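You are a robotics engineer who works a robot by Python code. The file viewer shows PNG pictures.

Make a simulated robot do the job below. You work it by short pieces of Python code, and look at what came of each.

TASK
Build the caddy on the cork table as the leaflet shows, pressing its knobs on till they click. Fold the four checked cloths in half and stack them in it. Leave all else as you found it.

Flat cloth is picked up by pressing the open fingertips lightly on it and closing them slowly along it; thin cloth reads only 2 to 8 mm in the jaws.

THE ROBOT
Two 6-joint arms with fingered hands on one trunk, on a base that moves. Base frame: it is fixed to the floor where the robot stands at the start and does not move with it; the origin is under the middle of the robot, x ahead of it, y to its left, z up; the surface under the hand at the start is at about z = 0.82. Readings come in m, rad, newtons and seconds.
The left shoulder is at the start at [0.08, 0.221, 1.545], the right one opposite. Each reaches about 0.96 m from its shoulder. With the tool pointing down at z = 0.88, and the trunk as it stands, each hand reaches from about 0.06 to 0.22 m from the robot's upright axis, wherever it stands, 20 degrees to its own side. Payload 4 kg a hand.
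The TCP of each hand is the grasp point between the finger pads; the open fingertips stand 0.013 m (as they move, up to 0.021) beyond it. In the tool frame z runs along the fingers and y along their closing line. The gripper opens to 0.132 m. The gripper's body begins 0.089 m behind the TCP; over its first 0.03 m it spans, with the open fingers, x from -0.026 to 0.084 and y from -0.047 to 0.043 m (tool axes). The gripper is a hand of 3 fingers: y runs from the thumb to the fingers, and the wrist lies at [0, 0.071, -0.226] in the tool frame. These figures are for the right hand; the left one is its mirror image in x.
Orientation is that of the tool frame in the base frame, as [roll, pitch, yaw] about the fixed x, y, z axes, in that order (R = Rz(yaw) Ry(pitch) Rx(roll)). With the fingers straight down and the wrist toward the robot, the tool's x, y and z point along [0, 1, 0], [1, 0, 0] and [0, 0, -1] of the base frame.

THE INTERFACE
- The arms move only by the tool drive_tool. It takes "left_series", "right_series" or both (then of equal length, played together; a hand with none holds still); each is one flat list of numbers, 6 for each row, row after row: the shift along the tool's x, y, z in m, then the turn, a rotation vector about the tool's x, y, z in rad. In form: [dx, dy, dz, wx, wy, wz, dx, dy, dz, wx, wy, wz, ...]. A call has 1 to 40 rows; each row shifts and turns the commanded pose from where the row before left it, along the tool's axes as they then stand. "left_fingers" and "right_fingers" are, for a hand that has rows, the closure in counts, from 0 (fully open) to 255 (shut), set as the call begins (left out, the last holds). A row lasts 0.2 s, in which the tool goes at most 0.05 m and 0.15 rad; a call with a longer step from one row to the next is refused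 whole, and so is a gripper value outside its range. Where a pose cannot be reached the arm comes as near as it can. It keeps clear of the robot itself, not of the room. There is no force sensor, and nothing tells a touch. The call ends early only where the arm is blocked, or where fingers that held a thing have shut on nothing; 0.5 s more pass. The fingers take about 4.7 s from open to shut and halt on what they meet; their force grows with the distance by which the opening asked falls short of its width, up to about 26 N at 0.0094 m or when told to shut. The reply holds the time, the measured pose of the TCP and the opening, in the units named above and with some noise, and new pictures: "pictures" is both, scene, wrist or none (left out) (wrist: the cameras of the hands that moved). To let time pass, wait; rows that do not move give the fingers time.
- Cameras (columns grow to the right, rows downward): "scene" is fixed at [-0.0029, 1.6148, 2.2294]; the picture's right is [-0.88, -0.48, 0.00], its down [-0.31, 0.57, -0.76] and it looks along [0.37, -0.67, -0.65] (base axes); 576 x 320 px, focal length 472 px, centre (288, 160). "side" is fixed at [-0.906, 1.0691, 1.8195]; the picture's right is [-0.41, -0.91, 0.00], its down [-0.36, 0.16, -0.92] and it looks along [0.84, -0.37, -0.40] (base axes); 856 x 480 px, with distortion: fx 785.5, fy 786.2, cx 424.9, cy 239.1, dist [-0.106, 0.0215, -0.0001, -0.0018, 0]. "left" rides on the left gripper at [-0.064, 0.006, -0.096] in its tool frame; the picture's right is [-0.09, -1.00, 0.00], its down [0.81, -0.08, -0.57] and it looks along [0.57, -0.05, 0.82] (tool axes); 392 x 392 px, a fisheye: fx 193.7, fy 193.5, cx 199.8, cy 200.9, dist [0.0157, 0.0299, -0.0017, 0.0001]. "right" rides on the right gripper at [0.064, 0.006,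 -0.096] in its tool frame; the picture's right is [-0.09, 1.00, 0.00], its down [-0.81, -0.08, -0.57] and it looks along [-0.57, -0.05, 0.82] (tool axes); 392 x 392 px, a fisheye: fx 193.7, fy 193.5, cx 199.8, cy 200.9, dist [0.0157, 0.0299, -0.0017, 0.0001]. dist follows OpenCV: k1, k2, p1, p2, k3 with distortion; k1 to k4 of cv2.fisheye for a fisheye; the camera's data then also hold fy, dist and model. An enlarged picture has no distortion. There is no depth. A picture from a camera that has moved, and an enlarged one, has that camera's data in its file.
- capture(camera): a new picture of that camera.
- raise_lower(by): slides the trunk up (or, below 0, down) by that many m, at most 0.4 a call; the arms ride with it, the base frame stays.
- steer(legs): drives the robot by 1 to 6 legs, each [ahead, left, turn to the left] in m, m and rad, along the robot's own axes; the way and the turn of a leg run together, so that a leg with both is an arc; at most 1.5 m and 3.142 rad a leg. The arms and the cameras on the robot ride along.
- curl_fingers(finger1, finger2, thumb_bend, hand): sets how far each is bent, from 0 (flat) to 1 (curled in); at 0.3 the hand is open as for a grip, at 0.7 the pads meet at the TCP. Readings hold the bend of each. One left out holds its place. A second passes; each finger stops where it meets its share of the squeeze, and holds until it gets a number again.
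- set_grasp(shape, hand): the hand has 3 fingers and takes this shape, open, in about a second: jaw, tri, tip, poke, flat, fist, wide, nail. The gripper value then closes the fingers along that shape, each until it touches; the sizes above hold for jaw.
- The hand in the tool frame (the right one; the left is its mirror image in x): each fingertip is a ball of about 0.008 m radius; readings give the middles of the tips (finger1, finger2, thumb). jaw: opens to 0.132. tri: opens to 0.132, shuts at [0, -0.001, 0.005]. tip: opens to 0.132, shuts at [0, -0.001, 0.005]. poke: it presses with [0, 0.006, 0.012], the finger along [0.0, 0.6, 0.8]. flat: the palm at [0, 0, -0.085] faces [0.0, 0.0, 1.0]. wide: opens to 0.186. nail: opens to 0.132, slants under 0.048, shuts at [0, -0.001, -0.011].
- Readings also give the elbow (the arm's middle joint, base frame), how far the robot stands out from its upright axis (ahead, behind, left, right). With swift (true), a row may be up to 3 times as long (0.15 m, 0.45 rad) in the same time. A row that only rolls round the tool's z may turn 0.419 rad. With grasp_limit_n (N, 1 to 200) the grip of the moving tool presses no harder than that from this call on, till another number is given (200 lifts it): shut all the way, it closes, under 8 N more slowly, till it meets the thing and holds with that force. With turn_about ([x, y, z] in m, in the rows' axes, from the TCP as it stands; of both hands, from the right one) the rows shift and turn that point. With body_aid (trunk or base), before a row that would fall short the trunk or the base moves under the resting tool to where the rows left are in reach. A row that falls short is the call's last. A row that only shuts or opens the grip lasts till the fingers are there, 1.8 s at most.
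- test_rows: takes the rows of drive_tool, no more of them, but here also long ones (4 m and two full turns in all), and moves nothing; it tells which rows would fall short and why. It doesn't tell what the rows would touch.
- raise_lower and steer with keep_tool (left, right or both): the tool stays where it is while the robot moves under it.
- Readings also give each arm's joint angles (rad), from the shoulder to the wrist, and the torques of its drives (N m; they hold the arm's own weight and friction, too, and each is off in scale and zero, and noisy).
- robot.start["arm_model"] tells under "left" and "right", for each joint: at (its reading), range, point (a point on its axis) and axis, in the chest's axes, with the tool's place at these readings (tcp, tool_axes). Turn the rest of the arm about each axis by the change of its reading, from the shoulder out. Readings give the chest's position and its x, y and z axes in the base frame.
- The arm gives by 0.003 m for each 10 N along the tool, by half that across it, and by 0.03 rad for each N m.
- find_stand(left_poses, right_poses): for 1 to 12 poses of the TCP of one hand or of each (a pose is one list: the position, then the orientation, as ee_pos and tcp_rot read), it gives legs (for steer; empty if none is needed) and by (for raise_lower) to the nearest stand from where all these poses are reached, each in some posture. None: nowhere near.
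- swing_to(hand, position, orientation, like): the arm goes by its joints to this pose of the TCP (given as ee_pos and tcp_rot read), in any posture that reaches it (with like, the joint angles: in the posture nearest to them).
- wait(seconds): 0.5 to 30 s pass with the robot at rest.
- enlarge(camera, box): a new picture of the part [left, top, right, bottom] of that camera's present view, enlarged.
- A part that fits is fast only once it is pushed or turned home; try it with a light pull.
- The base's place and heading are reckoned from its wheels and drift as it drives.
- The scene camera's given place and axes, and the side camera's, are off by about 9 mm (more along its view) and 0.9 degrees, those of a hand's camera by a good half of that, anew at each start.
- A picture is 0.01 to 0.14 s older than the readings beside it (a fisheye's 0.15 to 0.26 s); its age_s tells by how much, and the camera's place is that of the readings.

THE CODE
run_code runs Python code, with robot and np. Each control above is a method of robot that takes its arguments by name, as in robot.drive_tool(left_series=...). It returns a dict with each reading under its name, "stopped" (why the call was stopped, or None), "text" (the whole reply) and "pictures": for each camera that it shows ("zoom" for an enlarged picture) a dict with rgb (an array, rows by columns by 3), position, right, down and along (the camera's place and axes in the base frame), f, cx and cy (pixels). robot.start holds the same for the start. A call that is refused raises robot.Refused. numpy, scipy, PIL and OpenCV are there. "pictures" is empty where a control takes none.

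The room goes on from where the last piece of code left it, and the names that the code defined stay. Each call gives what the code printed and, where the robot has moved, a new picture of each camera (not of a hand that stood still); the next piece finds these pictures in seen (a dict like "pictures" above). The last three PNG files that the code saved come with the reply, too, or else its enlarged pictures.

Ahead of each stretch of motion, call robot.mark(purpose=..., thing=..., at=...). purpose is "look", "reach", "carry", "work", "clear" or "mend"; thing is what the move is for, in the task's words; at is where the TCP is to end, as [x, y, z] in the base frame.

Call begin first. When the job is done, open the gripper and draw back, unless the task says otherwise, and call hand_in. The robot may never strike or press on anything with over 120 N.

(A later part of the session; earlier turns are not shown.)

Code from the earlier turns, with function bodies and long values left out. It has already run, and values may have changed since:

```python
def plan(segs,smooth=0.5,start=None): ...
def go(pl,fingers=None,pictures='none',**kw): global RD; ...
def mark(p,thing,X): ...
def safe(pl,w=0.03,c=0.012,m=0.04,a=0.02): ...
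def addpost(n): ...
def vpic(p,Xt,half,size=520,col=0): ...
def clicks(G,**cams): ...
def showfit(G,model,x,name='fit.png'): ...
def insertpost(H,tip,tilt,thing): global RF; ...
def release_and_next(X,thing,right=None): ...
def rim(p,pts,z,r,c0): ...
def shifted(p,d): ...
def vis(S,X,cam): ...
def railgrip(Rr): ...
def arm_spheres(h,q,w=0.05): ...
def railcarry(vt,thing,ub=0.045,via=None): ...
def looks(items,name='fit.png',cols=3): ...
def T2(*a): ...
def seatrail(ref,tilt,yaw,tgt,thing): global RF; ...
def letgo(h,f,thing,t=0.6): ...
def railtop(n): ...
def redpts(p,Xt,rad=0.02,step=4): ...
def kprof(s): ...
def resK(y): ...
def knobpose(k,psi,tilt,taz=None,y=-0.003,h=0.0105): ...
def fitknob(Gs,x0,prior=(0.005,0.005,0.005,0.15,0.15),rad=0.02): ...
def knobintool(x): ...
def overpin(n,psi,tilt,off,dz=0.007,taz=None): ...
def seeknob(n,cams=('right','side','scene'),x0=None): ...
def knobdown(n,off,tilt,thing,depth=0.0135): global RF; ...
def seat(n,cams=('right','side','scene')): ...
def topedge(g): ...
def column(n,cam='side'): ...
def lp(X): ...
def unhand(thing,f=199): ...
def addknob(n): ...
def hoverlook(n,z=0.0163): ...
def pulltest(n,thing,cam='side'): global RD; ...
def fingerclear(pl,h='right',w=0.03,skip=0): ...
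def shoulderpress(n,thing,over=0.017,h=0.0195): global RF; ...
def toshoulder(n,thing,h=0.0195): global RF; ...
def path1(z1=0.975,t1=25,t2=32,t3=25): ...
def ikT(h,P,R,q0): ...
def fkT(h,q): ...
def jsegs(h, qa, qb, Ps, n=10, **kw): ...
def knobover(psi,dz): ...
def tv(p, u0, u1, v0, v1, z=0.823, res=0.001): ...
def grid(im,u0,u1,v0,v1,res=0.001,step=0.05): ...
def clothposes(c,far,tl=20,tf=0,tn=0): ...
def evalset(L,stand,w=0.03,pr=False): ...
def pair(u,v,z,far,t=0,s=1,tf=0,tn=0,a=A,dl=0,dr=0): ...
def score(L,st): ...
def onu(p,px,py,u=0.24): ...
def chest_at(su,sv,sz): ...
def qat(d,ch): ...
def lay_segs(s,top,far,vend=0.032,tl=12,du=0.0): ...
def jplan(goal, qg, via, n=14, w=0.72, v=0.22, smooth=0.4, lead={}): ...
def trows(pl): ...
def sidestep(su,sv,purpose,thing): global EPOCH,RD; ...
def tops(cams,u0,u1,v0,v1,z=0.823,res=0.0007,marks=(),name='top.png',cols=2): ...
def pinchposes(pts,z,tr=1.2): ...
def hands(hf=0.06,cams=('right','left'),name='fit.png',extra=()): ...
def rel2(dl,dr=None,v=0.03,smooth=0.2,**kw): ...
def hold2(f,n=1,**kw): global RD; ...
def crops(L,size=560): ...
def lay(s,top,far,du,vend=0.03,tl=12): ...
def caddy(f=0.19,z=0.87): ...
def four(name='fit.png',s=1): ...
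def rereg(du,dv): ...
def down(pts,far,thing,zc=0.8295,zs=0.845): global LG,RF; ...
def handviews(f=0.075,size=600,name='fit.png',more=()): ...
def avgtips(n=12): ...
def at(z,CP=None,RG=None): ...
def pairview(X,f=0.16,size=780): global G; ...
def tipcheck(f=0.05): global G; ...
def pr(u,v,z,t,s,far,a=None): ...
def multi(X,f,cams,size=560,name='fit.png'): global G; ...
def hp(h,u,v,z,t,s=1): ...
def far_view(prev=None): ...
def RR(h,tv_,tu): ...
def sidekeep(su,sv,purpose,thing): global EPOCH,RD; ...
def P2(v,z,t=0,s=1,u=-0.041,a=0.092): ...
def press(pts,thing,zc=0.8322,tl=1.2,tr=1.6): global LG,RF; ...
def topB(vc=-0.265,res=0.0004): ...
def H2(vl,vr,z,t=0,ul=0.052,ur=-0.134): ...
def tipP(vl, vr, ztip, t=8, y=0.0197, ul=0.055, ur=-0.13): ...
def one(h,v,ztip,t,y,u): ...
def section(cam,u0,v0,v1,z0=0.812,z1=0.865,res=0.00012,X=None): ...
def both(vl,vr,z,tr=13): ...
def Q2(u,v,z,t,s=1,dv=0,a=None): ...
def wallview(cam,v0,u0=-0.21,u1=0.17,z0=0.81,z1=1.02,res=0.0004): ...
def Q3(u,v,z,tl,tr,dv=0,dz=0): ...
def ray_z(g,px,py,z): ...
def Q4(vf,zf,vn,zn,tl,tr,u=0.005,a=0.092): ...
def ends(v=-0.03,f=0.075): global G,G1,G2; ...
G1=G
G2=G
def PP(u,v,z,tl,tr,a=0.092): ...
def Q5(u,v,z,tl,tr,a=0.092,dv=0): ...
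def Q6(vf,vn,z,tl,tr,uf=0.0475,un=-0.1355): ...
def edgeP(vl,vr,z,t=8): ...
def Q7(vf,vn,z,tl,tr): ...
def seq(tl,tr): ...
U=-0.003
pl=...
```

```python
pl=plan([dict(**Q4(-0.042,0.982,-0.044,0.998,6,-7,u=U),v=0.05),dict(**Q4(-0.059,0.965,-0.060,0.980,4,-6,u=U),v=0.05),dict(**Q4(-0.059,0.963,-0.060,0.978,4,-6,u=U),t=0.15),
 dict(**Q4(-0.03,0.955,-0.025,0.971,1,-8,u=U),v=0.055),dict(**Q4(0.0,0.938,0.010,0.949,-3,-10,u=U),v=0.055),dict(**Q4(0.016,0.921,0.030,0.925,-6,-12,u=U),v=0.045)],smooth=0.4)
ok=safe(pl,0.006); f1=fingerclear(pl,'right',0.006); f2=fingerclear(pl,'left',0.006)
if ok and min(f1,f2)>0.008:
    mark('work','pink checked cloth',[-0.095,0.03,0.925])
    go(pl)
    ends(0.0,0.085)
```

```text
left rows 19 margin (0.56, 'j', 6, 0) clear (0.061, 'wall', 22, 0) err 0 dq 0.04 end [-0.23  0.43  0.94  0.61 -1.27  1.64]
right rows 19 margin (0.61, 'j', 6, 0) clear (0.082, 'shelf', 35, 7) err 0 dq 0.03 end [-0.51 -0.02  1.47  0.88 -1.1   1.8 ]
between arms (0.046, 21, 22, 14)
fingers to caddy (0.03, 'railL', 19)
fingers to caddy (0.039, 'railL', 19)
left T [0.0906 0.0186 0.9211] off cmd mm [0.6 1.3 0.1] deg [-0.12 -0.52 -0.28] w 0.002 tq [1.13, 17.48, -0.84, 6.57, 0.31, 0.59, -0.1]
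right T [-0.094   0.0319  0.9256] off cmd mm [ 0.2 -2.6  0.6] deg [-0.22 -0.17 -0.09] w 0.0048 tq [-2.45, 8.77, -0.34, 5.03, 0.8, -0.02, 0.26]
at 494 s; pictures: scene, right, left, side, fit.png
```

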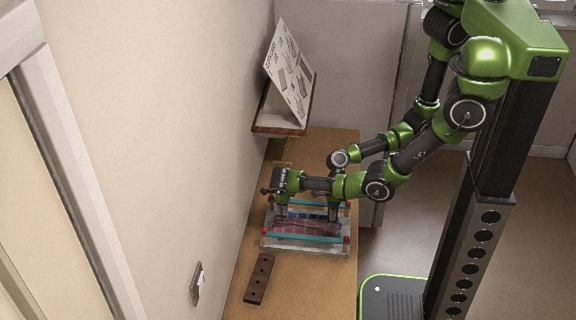

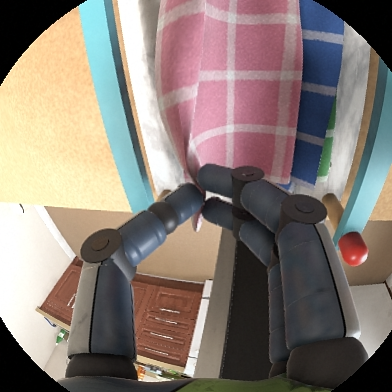

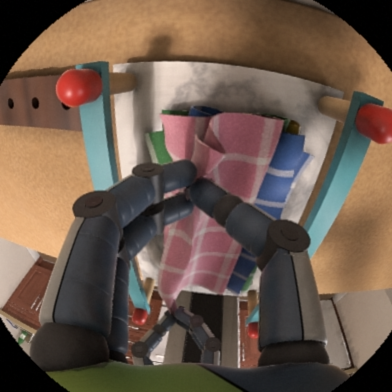

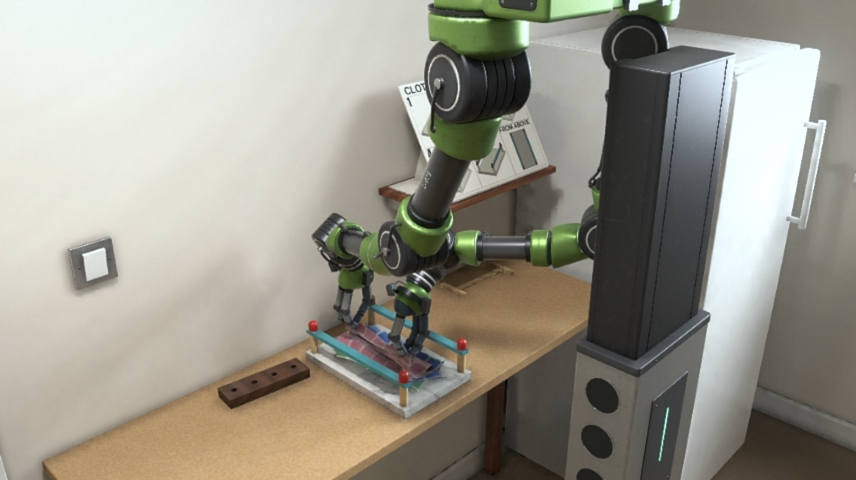

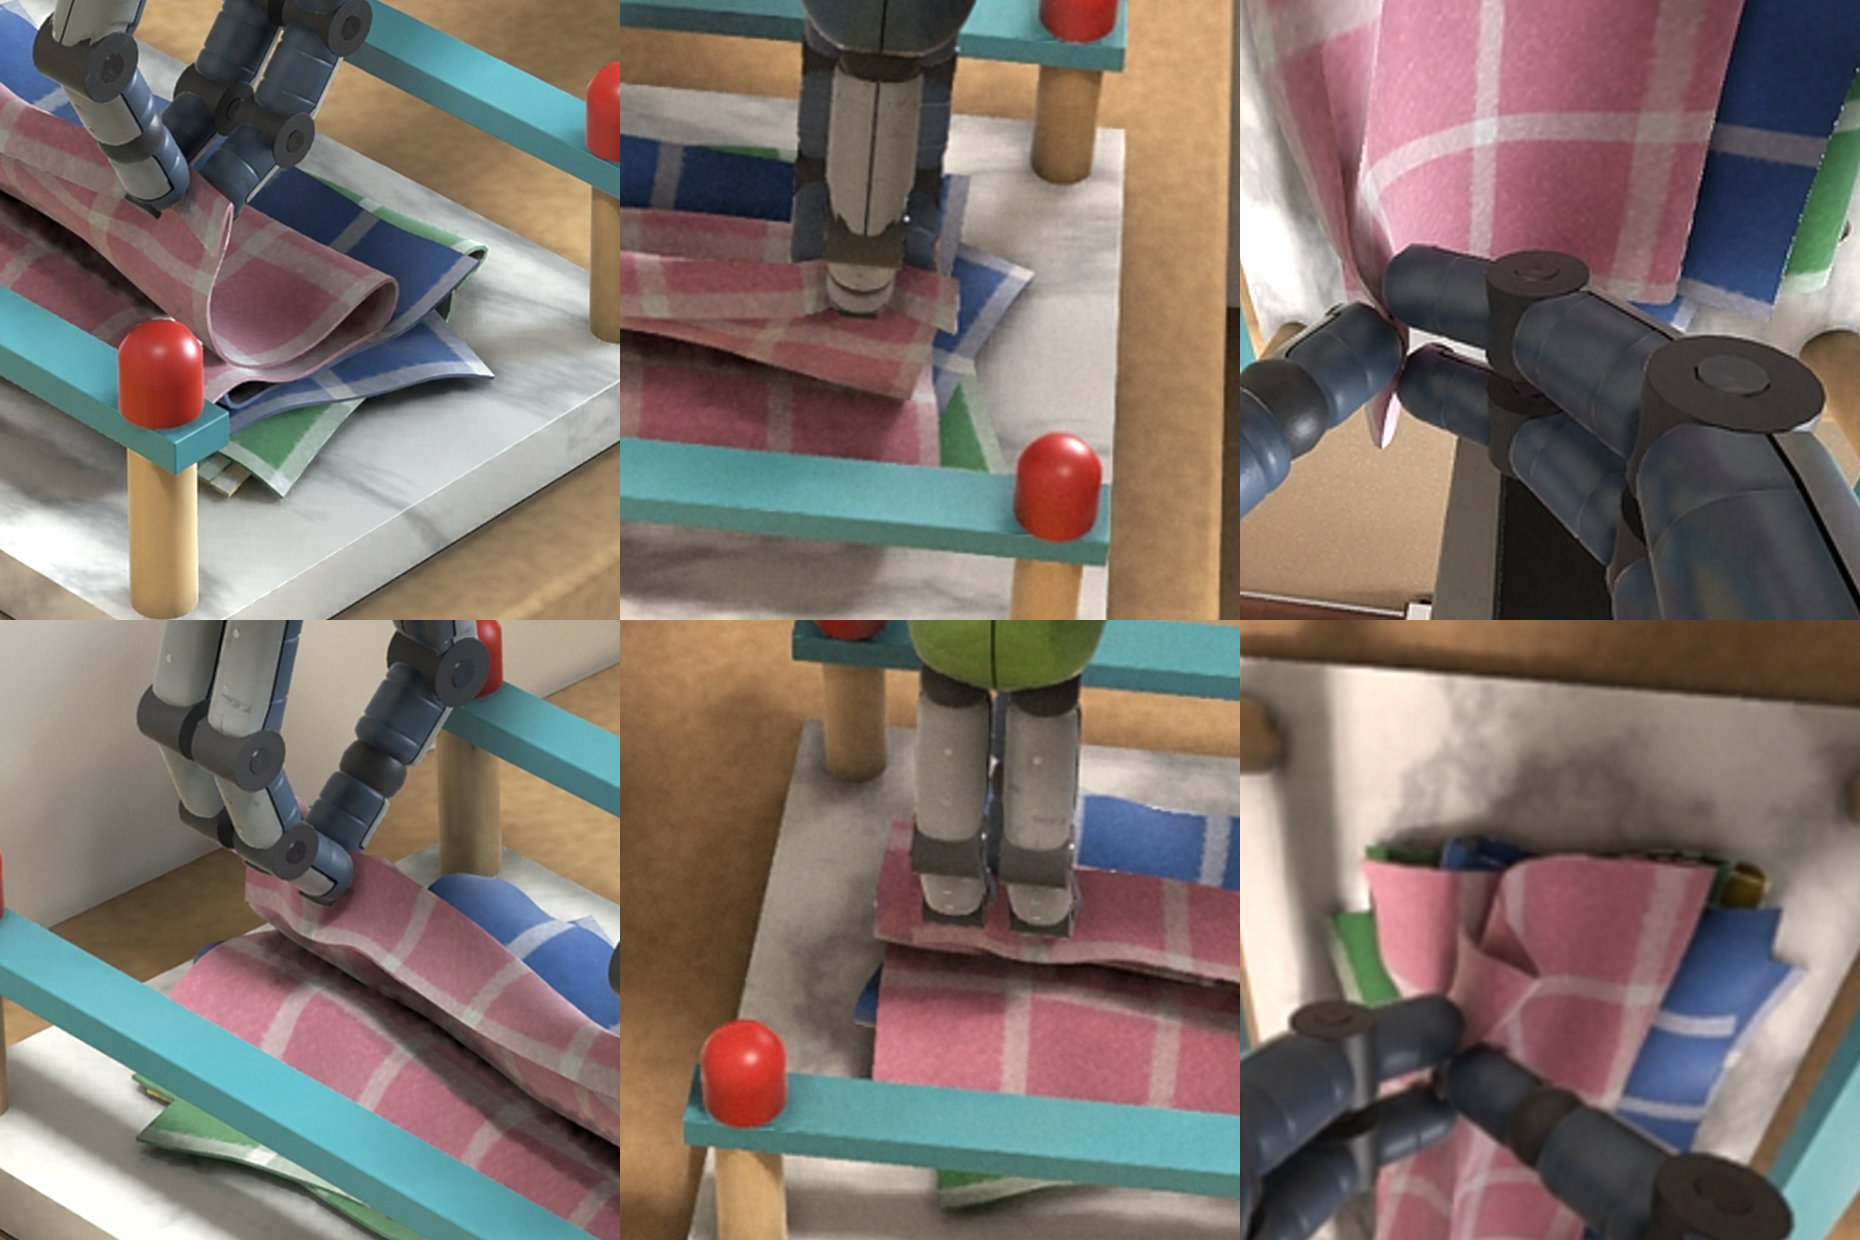

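```python
G=G1
print('near fold outer',T2(('side',397,290),('right',1678,297)))
print('near s3 edge',T2(('side',383,279),('right',1655,297)))
print('near s4 edge',T2(('side',290,362),('right',1478,285)))
print('near top corner',T2(('side',220,257),('scene',955,333)))
print('s3xl5',[ray_z(G1['right'],1668-1240,127,z) for z in(0.865,0.875,0.885)])
print('s4xl5',[ray_z(G1['right'],1486-1240,130,z) for z in(0.865,0.875,0.885)])
print('fold',[ray_z(G1['right'],1712-1240,130,z) for z in(0.865,0.87,0.88)])
G=G2
print('far top corner',T2(('side',246,897-620),('scene',875,935-620),('left',1462,922-620)))
print('far bottom corner',[ray_z(G2['left'],1363-1240,858-620,z) for z in(0.865,)])
print('far fold',[ray_z(G2['left'],1716-1240,870-620,z) for z in(0.87,0.88)])
print('far s3',[ray_z(G2['left'],1678-1240,868-620,z) for z in(0.88,0.89)])
print('far s4',[ray_z(G2['left'],1520-1240,866-620,z) for z in(0.88,0.89)])
tops(['left','right'],-0.17,0.17,-0.11,0.11,z=0.875,res=0.0003,cols=2)
```

```text
near fold outer (array([-0.1157, -0.034 ,  0.8661]), [0.0, 0.0])
near s3 edge (array([-0.1141, -0.0283,  0.8707]), [0.0014, 0.0014])
near s4 edge (array([-0.1165,  0.0164,  0.8648]), [0.0052, 0.0052])
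near top corner (array([-0.1211,  0.0409,  0.913 ]), [0.0004, 0.0004])
s3xl5 [array([-0.0708, -0.0245,  0.865 ]), array([-0.0682, -0.0224,  0.875 ]), array([-0.0656, -0.0202,  0.885 ])]
s4xl5 [array([-0.0692,  0.0176,  0.865 ]), array([-0.0667,  0.0169,  0.875 ]), array([-0.0641,  0.0163,  0.885 ])]
fold [array([-0.072 , -0.0342,  0.865 ]), array([-0.0707, -0.0328,  0.87  ]), array([-0.068, -0.03 ,  0.88 ])]
far top corner (array([0.1219, 0.0205, 0.893 ]), [0.0038, 0.005, 0.003])
far bottom corner [array([0.1267, 0.0543, 0.865 ])]
far fold [array([ 0.133 , -0.0403,  0.87  ]), array([ 0.1343, -0.0368,  0.88  ])]
far s3 [array([ 0.134 , -0.0278,  0.88  ]), array([ 0.1353, -0.025 ,  0.89  ])]
far s4 [array([0.131 , 0.0102, 0.88  ]), array([0.1326, 0.0102, 0.89  ])]
at 494 s; pictures: top.png
```

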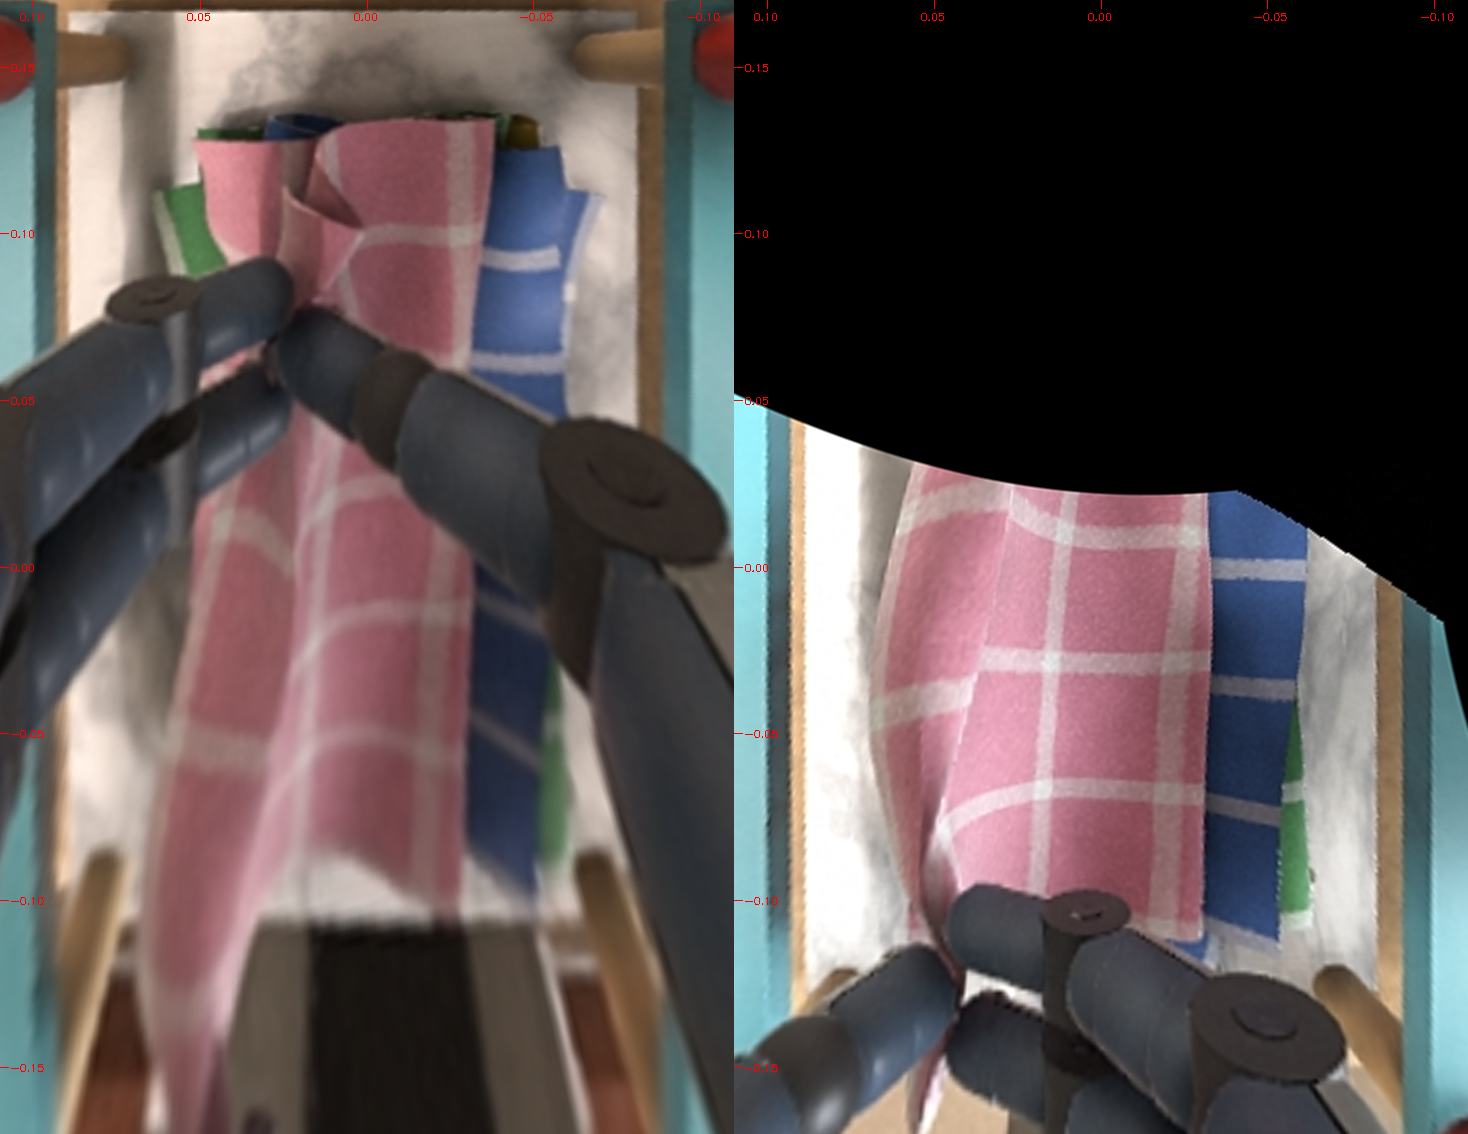

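```python
pl=plan([dict(**Q4(-0.005,0.950,0.0,0.965,-2,-9,u=U),v=0.06),dict(**Q4(-0.04,0.968,-0.04,0.986,2,-6,u=U),v=0.06),dict(**Q4(-0.076,0.950,-0.077,0.966,3,-3,u=U),v=0.05),dict(**Q4(-0.076,0.939,-0.077,0.954,3,-3,u=U),v=0.03),
 dict(**Q4(-0.048,0.932,-0.045,0.943,0,-7,u=U),v=0.05),dict(**Q4(-0.012,0.922,-0.002,0.929,-4,-10,u=U),v=0.05)],smooth=0.4)
ok=safe(pl,0.006); f1=fingerclear(pl,'right',0.006); f2=fingerclear(pl,'left',0.006)
if ok and min(f1,f2)>0.008:
    mark('mend','pink checked cloth',[-0.095,-0.002,0.929])
    go(pl)
    ends(-0.01,0.085)
    tops(['left','right'],-0.17,0.17,-0.11,0.11,z=0.875,res=0.0003,cols=2)
```

```text
left rows 25 margin (0.68, 'j', 6, 5) clear (0.061, 'wall', 22, 0) err 0 dq 0.03 end [-0.26  0.45  0.9   0.65 -1.24  1.66]
right rows 25 margin (0.62, 'j', 6, 12) clear (0.077, 'shelf', 35, 14) err 0 dq 0.04 end [-0.45 -0.05  1.53  0.85 -1.17  1.8 ]
between arms (0.046, 21, 22, 0)
fingers to caddy (0.028, 'postH4', 17)
fingers to caddy (0.02, 'railR', 17)
left T [ 0.0906 -0.0089  0.9223] off cmd mm [0.6 1.8 0.3] deg [ 0.22 -0.29 -0.46] w 0.002 tq [-0.23, 18.51, -0.7, 5.82, 0.38, 0.46, -0.1]
right T [-0.094  -0.0002  0.9298] off cmd mm [ 0.2 -2.7  0.8] deg [-0.11  0.   -0.15] w 0.0048 tq [-1.31, 8.27, -0.25, 4.83, 0.72, -0.03, 0.23]
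at 499 s; pictures: scene, right, left, side, fit.png, top.png
```

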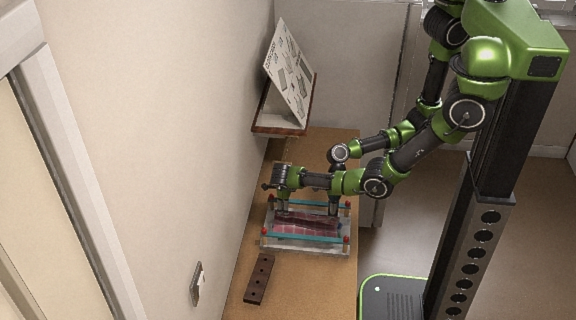

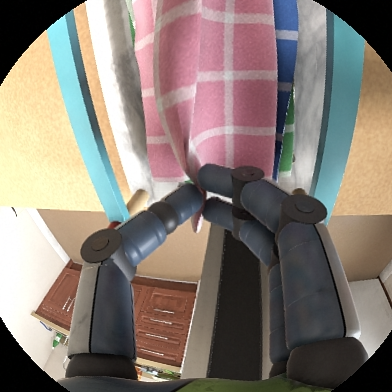

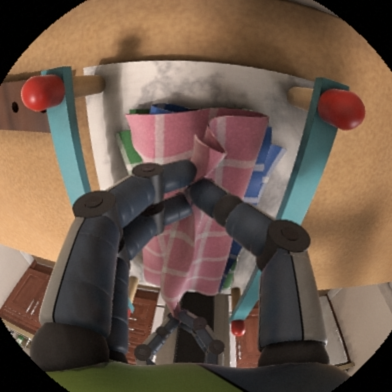

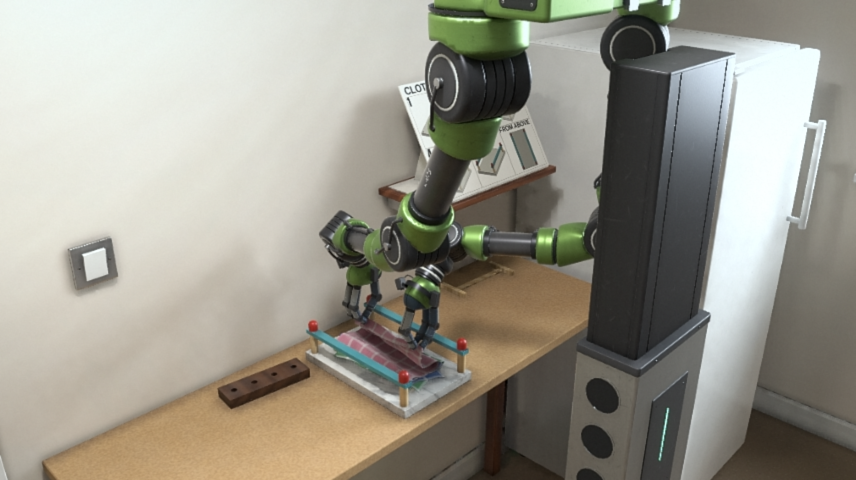

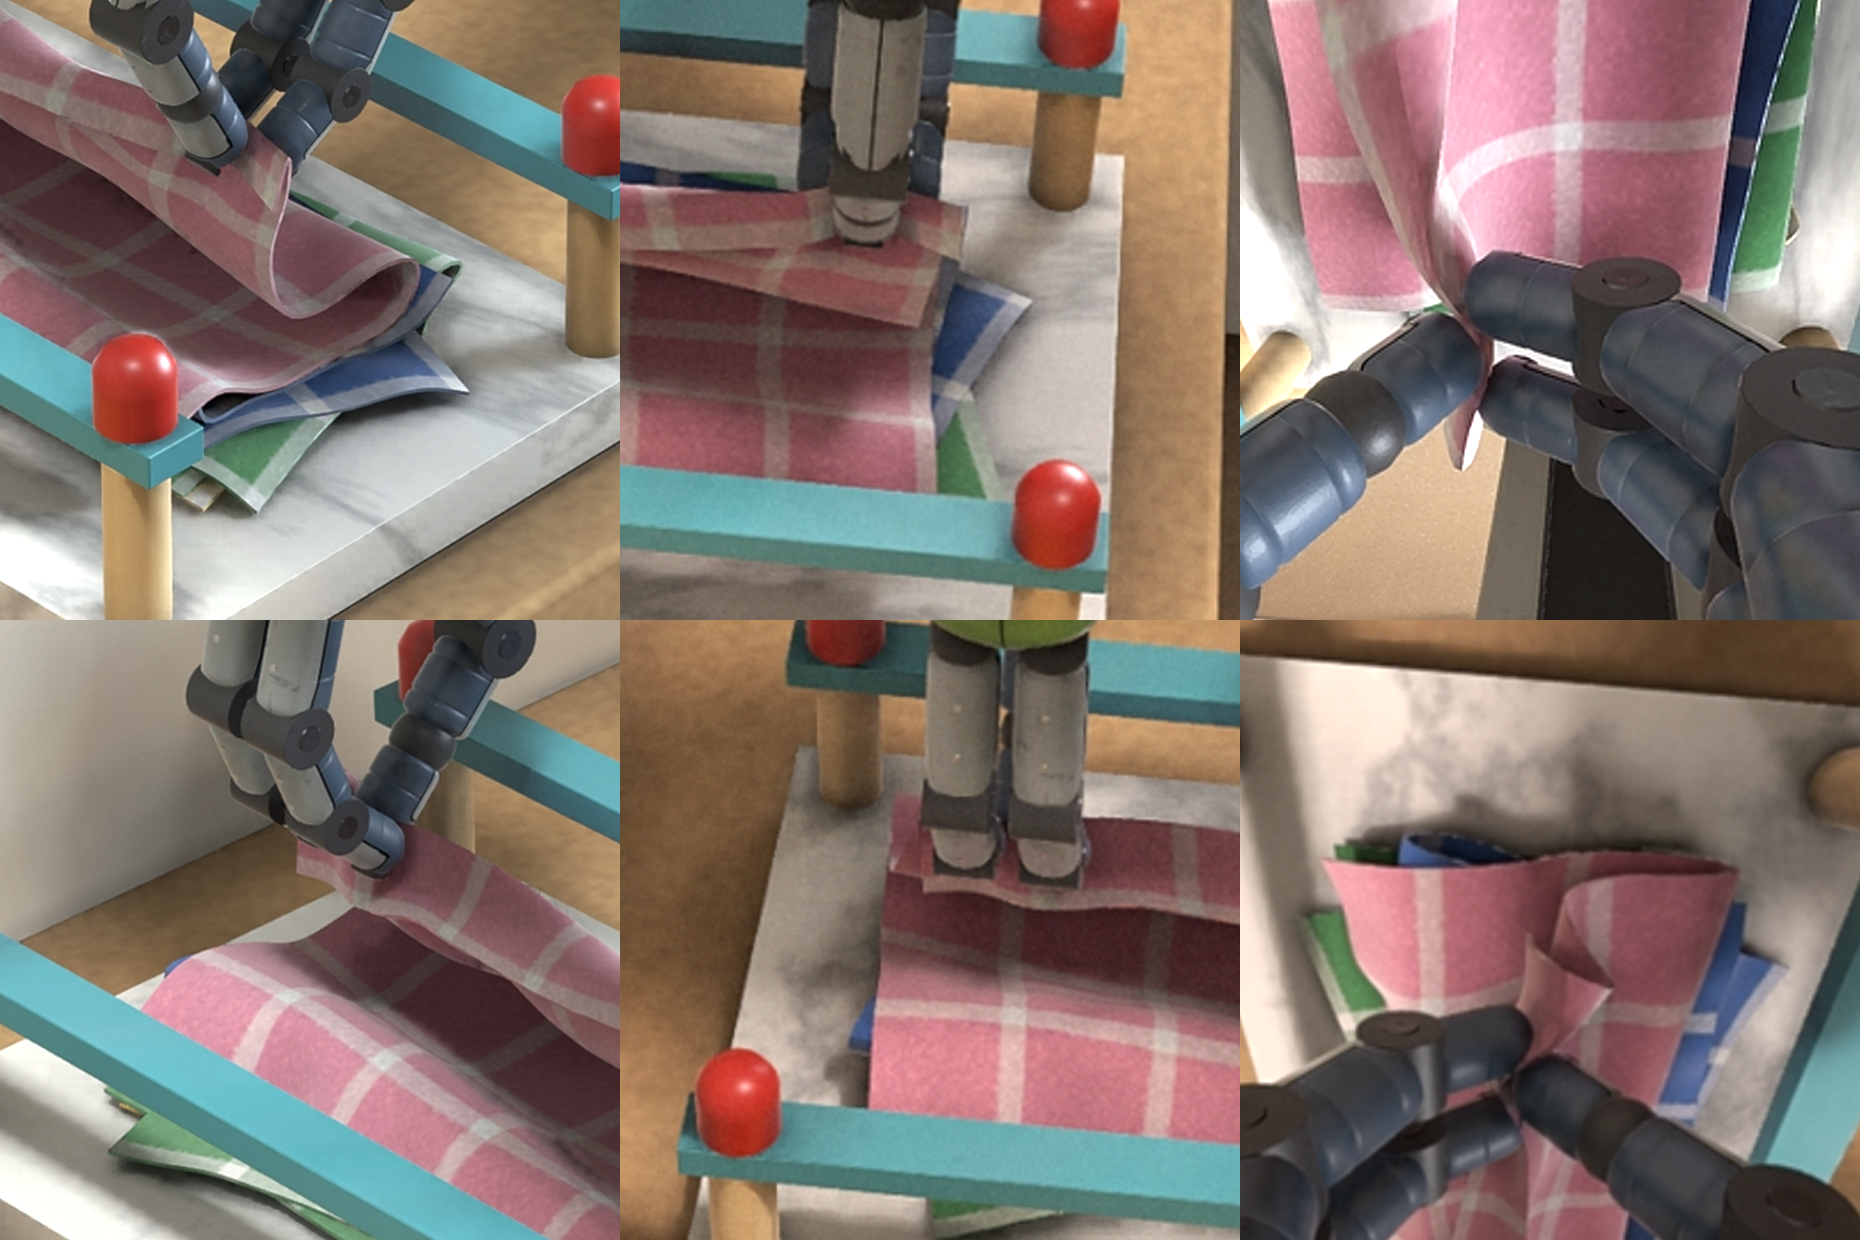

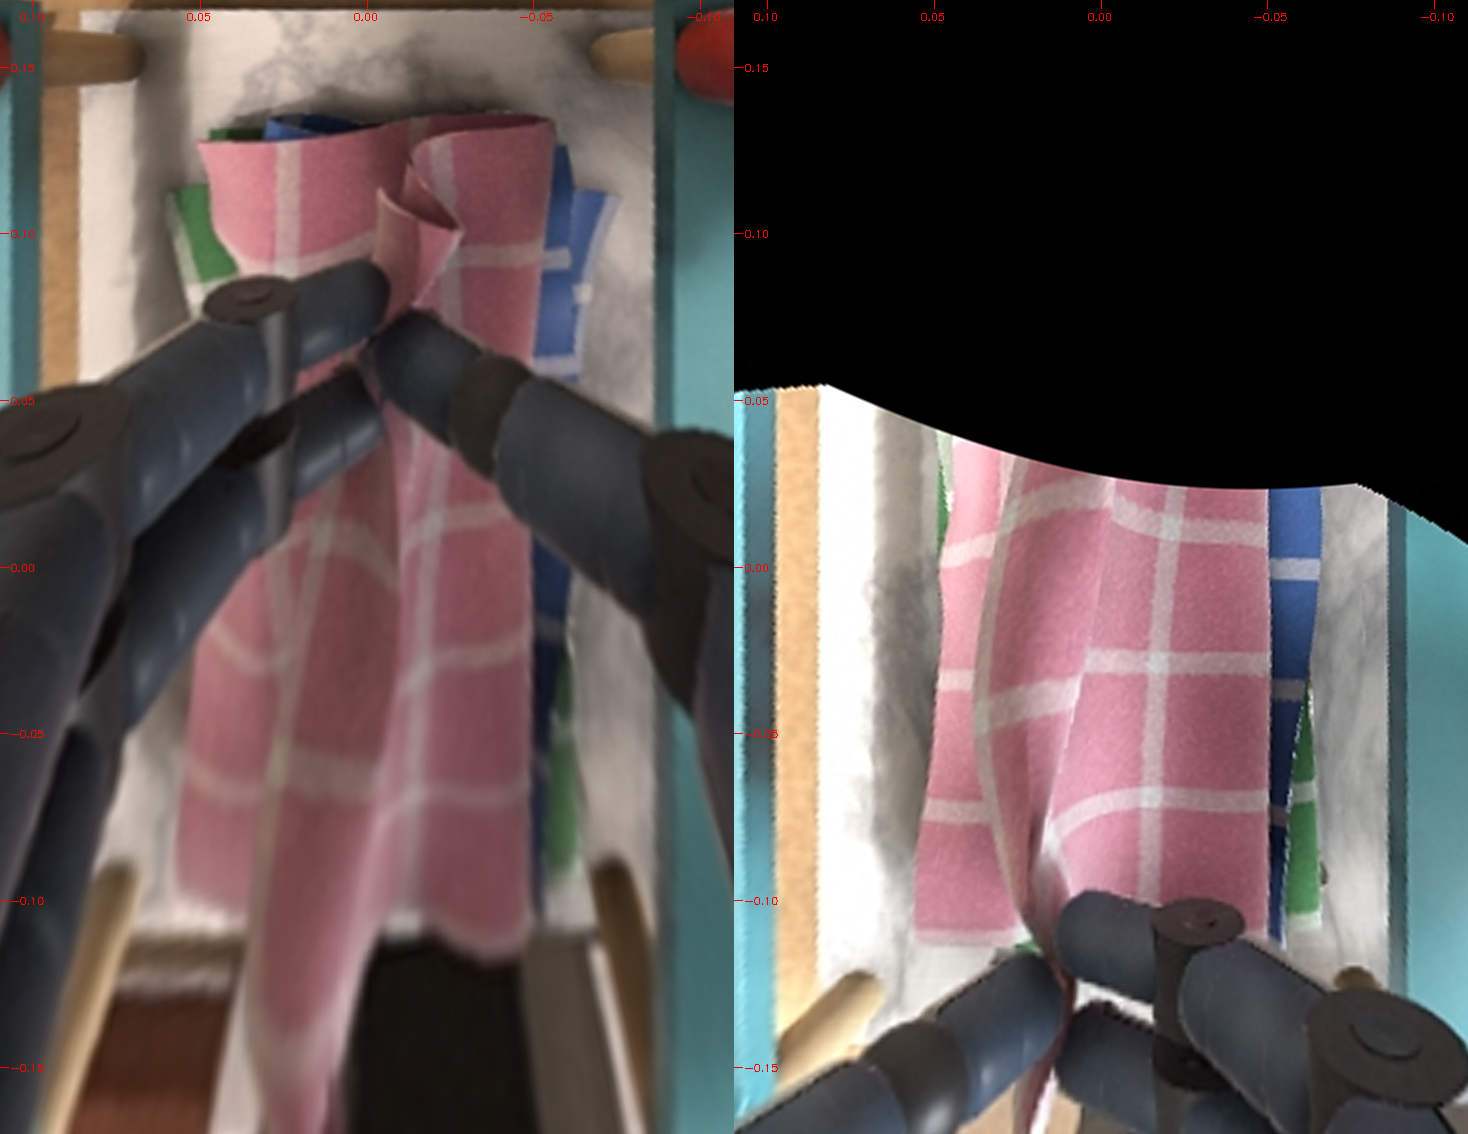

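```python
pl=plan([dict(**Q4(0.008,0.918,0.024,0.917,-8,-12,u=U-0.001),v=0.04),dict(**Q4(0.017,0.913,0.038,0.900,-10,-14,u=U-0.001),v=0.03)],smooth=0.4)
ok=safe(pl,0.006); f1=fingerclear(pl,'right',0.03); f2=fingerclear(pl,'left',0.03)
if ok and min(f1,f2)>0.006:
    mark('work','pink checked cloth',[-0.096,0.038,0.90])
    go(pl)
    ends(0.01,0.085)
    tops(['left','right'],-0.17,0.17,-0.11,0.11,z=0.875,res=0.0003,cols=2)
```

```text
left rows 10 margin (0.76, 'j', 6, 3) clear (0.061, 'wall', 22, 0) err 0 dq 0.02 end [-0.26  0.44  0.89  0.54 -1.24  1.68]
right rows 10 margin (0.84, 'j', 6, 0) clear (0.071, 'postH3', 19, 10) err 0 dq 0.02 end [-0.52  0.    1.36  0.96 -1.03  1.7 ]
between arms (0.046, 21, 22, 0)
fingers to caddy (0.005, 'railL', 10)
fingers to caddy (0.029, 'railL', 10)
at 499 s; pictures: none, as the robot has not moved
```

```python
pl=plan([dict(**Q4(0.008,0.918,0.024,0.917,-8,-13,u=U-0.001),v=0.04),dict(**Q4(0.017,0.913,0.037,0.903,-10,-17,u=U-0.001),v=0.03)],smooth=0.4)
ok=safe(pl,0.006); f1=fingerclear(pl,'right',0.03); f2=fingerclear(pl,'left',0.03)
if ok and min(f1,f2)>0.006:
    mark('work','pink checked cloth',[-0.096,0.037,0.903])
    go(pl)
    ends(0.01,0.085)
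    tops(['left','right'],-0.17,0.17,-0.11,0.11,z=0.875,res=0.0003,cols=2)
```

```text
left rows 9 margin (0.76, 'j', 6, 3) clear (0.061, 'wall', 22, 0) err 0 dq 0.02 end [-0.26  0.44  0.89  0.54 -1.24  1.68]
right rows 9 margin (0.84, 'j', 6, 0) clear (0.076, 'postH3', 19, 9) err 0 dq 0.03 end [-0.49 -0.01  1.36  1.03 -1.05  1.65]
between arms (0.046, 21, 22, 0)
fingers to caddy (0.006, 'railL', 9)
fingers to caddy (0.029, 'railL', 9)
at 499 s; pictures: none, as the robot has not moved
```

```python
pl=plan([dict(**Q4(0.008,0.918,0.024,0.917,-8,-12,u=U-0.001),v=0.04),dict(**Q4(0.017,0.913,0.037,0.902,-10,-14,u=U-0.001),v=0.03)],smooth=0.4)
ok=safe(pl,0.006); f1=fingerclear(pl,'right',0.02); f2=fingerclear(pl,'left',0.03)
if ok and min(f1,f2)>0.006:
    mark('work','pink checked cloth',[-0.096,0.037,0.902])
    go(pl)
    ends(0.01,0.085)
    tops(['left','right'],-0.17,0.17,-0.11,0.11,z=0.875,res=0.0003,cols=2)
```

```text
left rows 9 margin (0.76, 'j', 6, 3) clear (0.061, 'wall', 22, 0) err 0 dq 0.02 end [-0.26  0.44  0.89  0.54 -1.24  1.68]
right rows 9 margin (0.84, 'j', 6, 0) clear (0.073, 'postH3', 19, 9) err 0 dq 0.02 end [-0.51 -0.    1.37  0.96 -1.04  1.71]
between arms (0.046, 21, 22, 0)
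fingers to caddy (0.011, 'railL', 9)
fingers to caddy (0.029, 'railL', 9)
left T [0.0892 0.0192 0.9131] off cmd mm [0.2 0.9 0.1] deg [ 0.18 -0.29 -0.11] w 0.002 tq [-0.09, 18.84, -0.67, 7.08, 0.41, 0.65, -0.13]
right T [-0.0949  0.0388  0.9029] off cmd mm [ 0.3 -2.7  0.9] deg [-0.22 -0.17 -0.2 ] w 0.0048 tq [-2.38, 8.74, -0.25, 4.69, 0.76, -0.08, 0.28]
at 501 s; pictures: scene, right, left, side, fit.png, top.png
```

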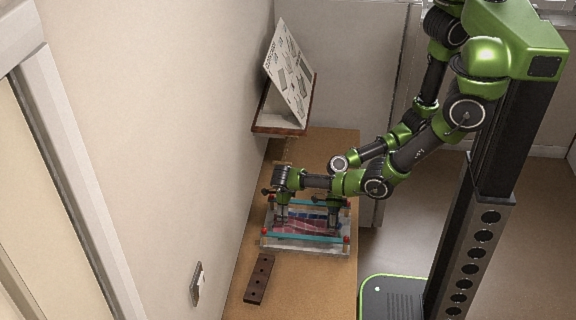

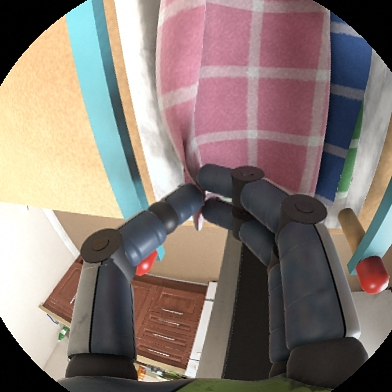

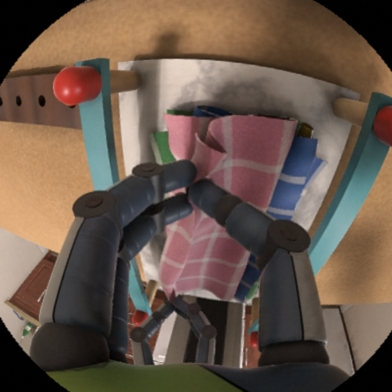

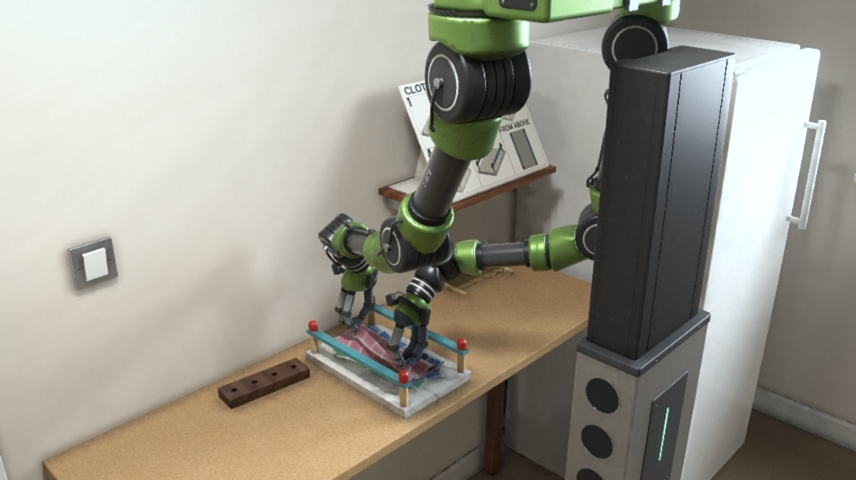

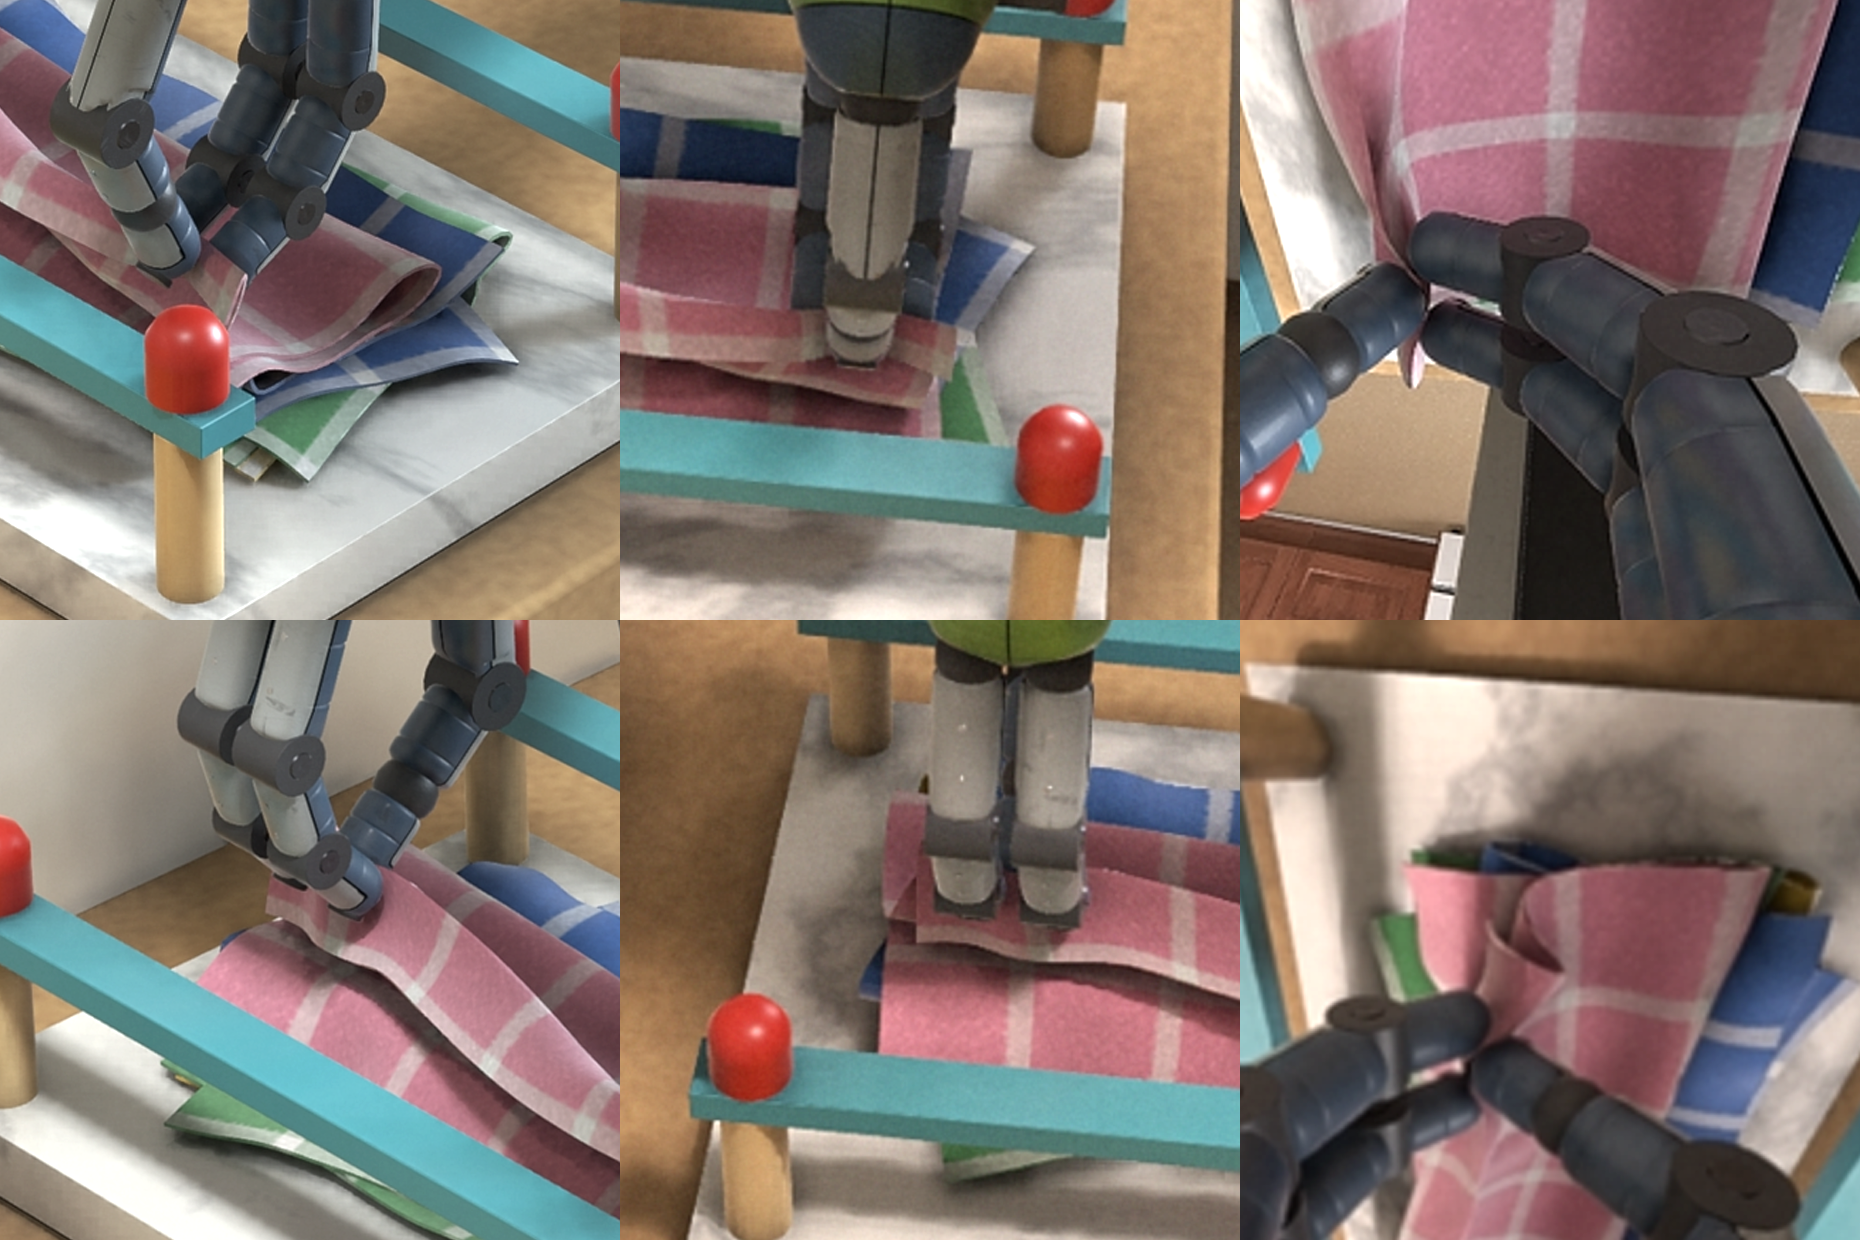

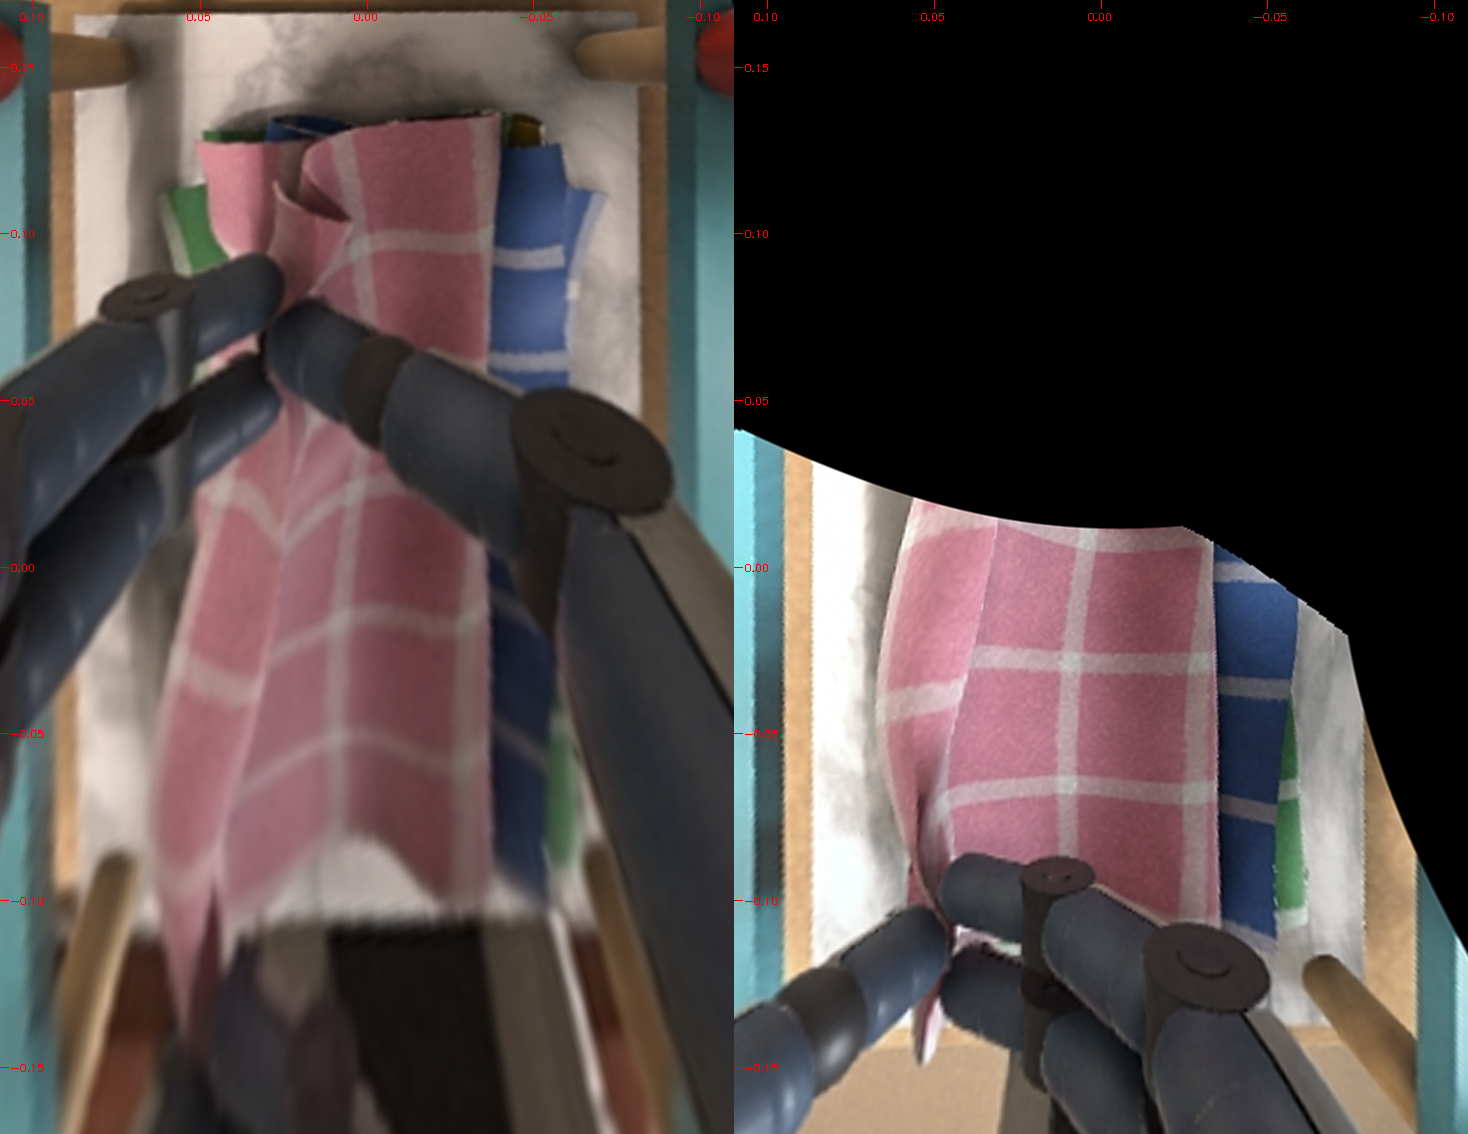

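```python
pl=plan([dict(**Q4(0.004,0.928,0.02,0.924,-7,-11,u=U-0.001),v=0.045),dict(**Q4(-0.014,0.927,0.0,0.926,-4,-8,u=U-0.001),v=0.04)],smooth=0.4)
ok=safe(pl,0.006); f1=fingerclear(pl,'right',0.006); f2=fingerclear(pl,'left',0.006)
if ok and min(f1,f2)>0.006:
    mark('mend','pink checked cloth',[-0.096,0.0,0.926])
    go(pl)
    ends(0.0,0.085)
    tops(['left','right'],-0.17,0.17,-0.11,0.11,z=0.878,res=0.0003,cols=2)
```

```text
left rows 8 margin (0.74, 'j', 6, 3) clear (0.062, 'wall', 22, 0) err 0 dq 0.02 end [-0.27  0.44  0.93  0.64 -1.25  1.67]
right rows 8 margin (0.85, 'j', 6, 7) clear (0.073, 'postH3', 19, 0) err 0 dq 0.04 end [-0.48 -0.05  1.52  0.81 -1.16  1.83]
between arms (0.047, 21, 22, 5)
fingers to caddy (0.013, 'railL', 0)
fingers to caddy (0.035, 'railL', 0)
left T [ 0.0891 -0.0112  0.9271] off cmd mm [0.1 1.5 0.1] deg [ 0.22 -0.29 -0.28] w 0.002 tq [1.04, 17.43, -0.85, 6.54, 0.52, 0.55, -0.15]
right T [-0.0951  0.0012  0.9267] off cmd mm [ 0.1 -3.3  0.7] deg [ 0.11 -0.4  -0.2 ] w 0.0048 tq [-1.77, 7.48, -0.3, 5.55, 0.55, -0.04, 0.28]
at 503 s; pictures: scene, right, left, side, fit.png, top.png
```

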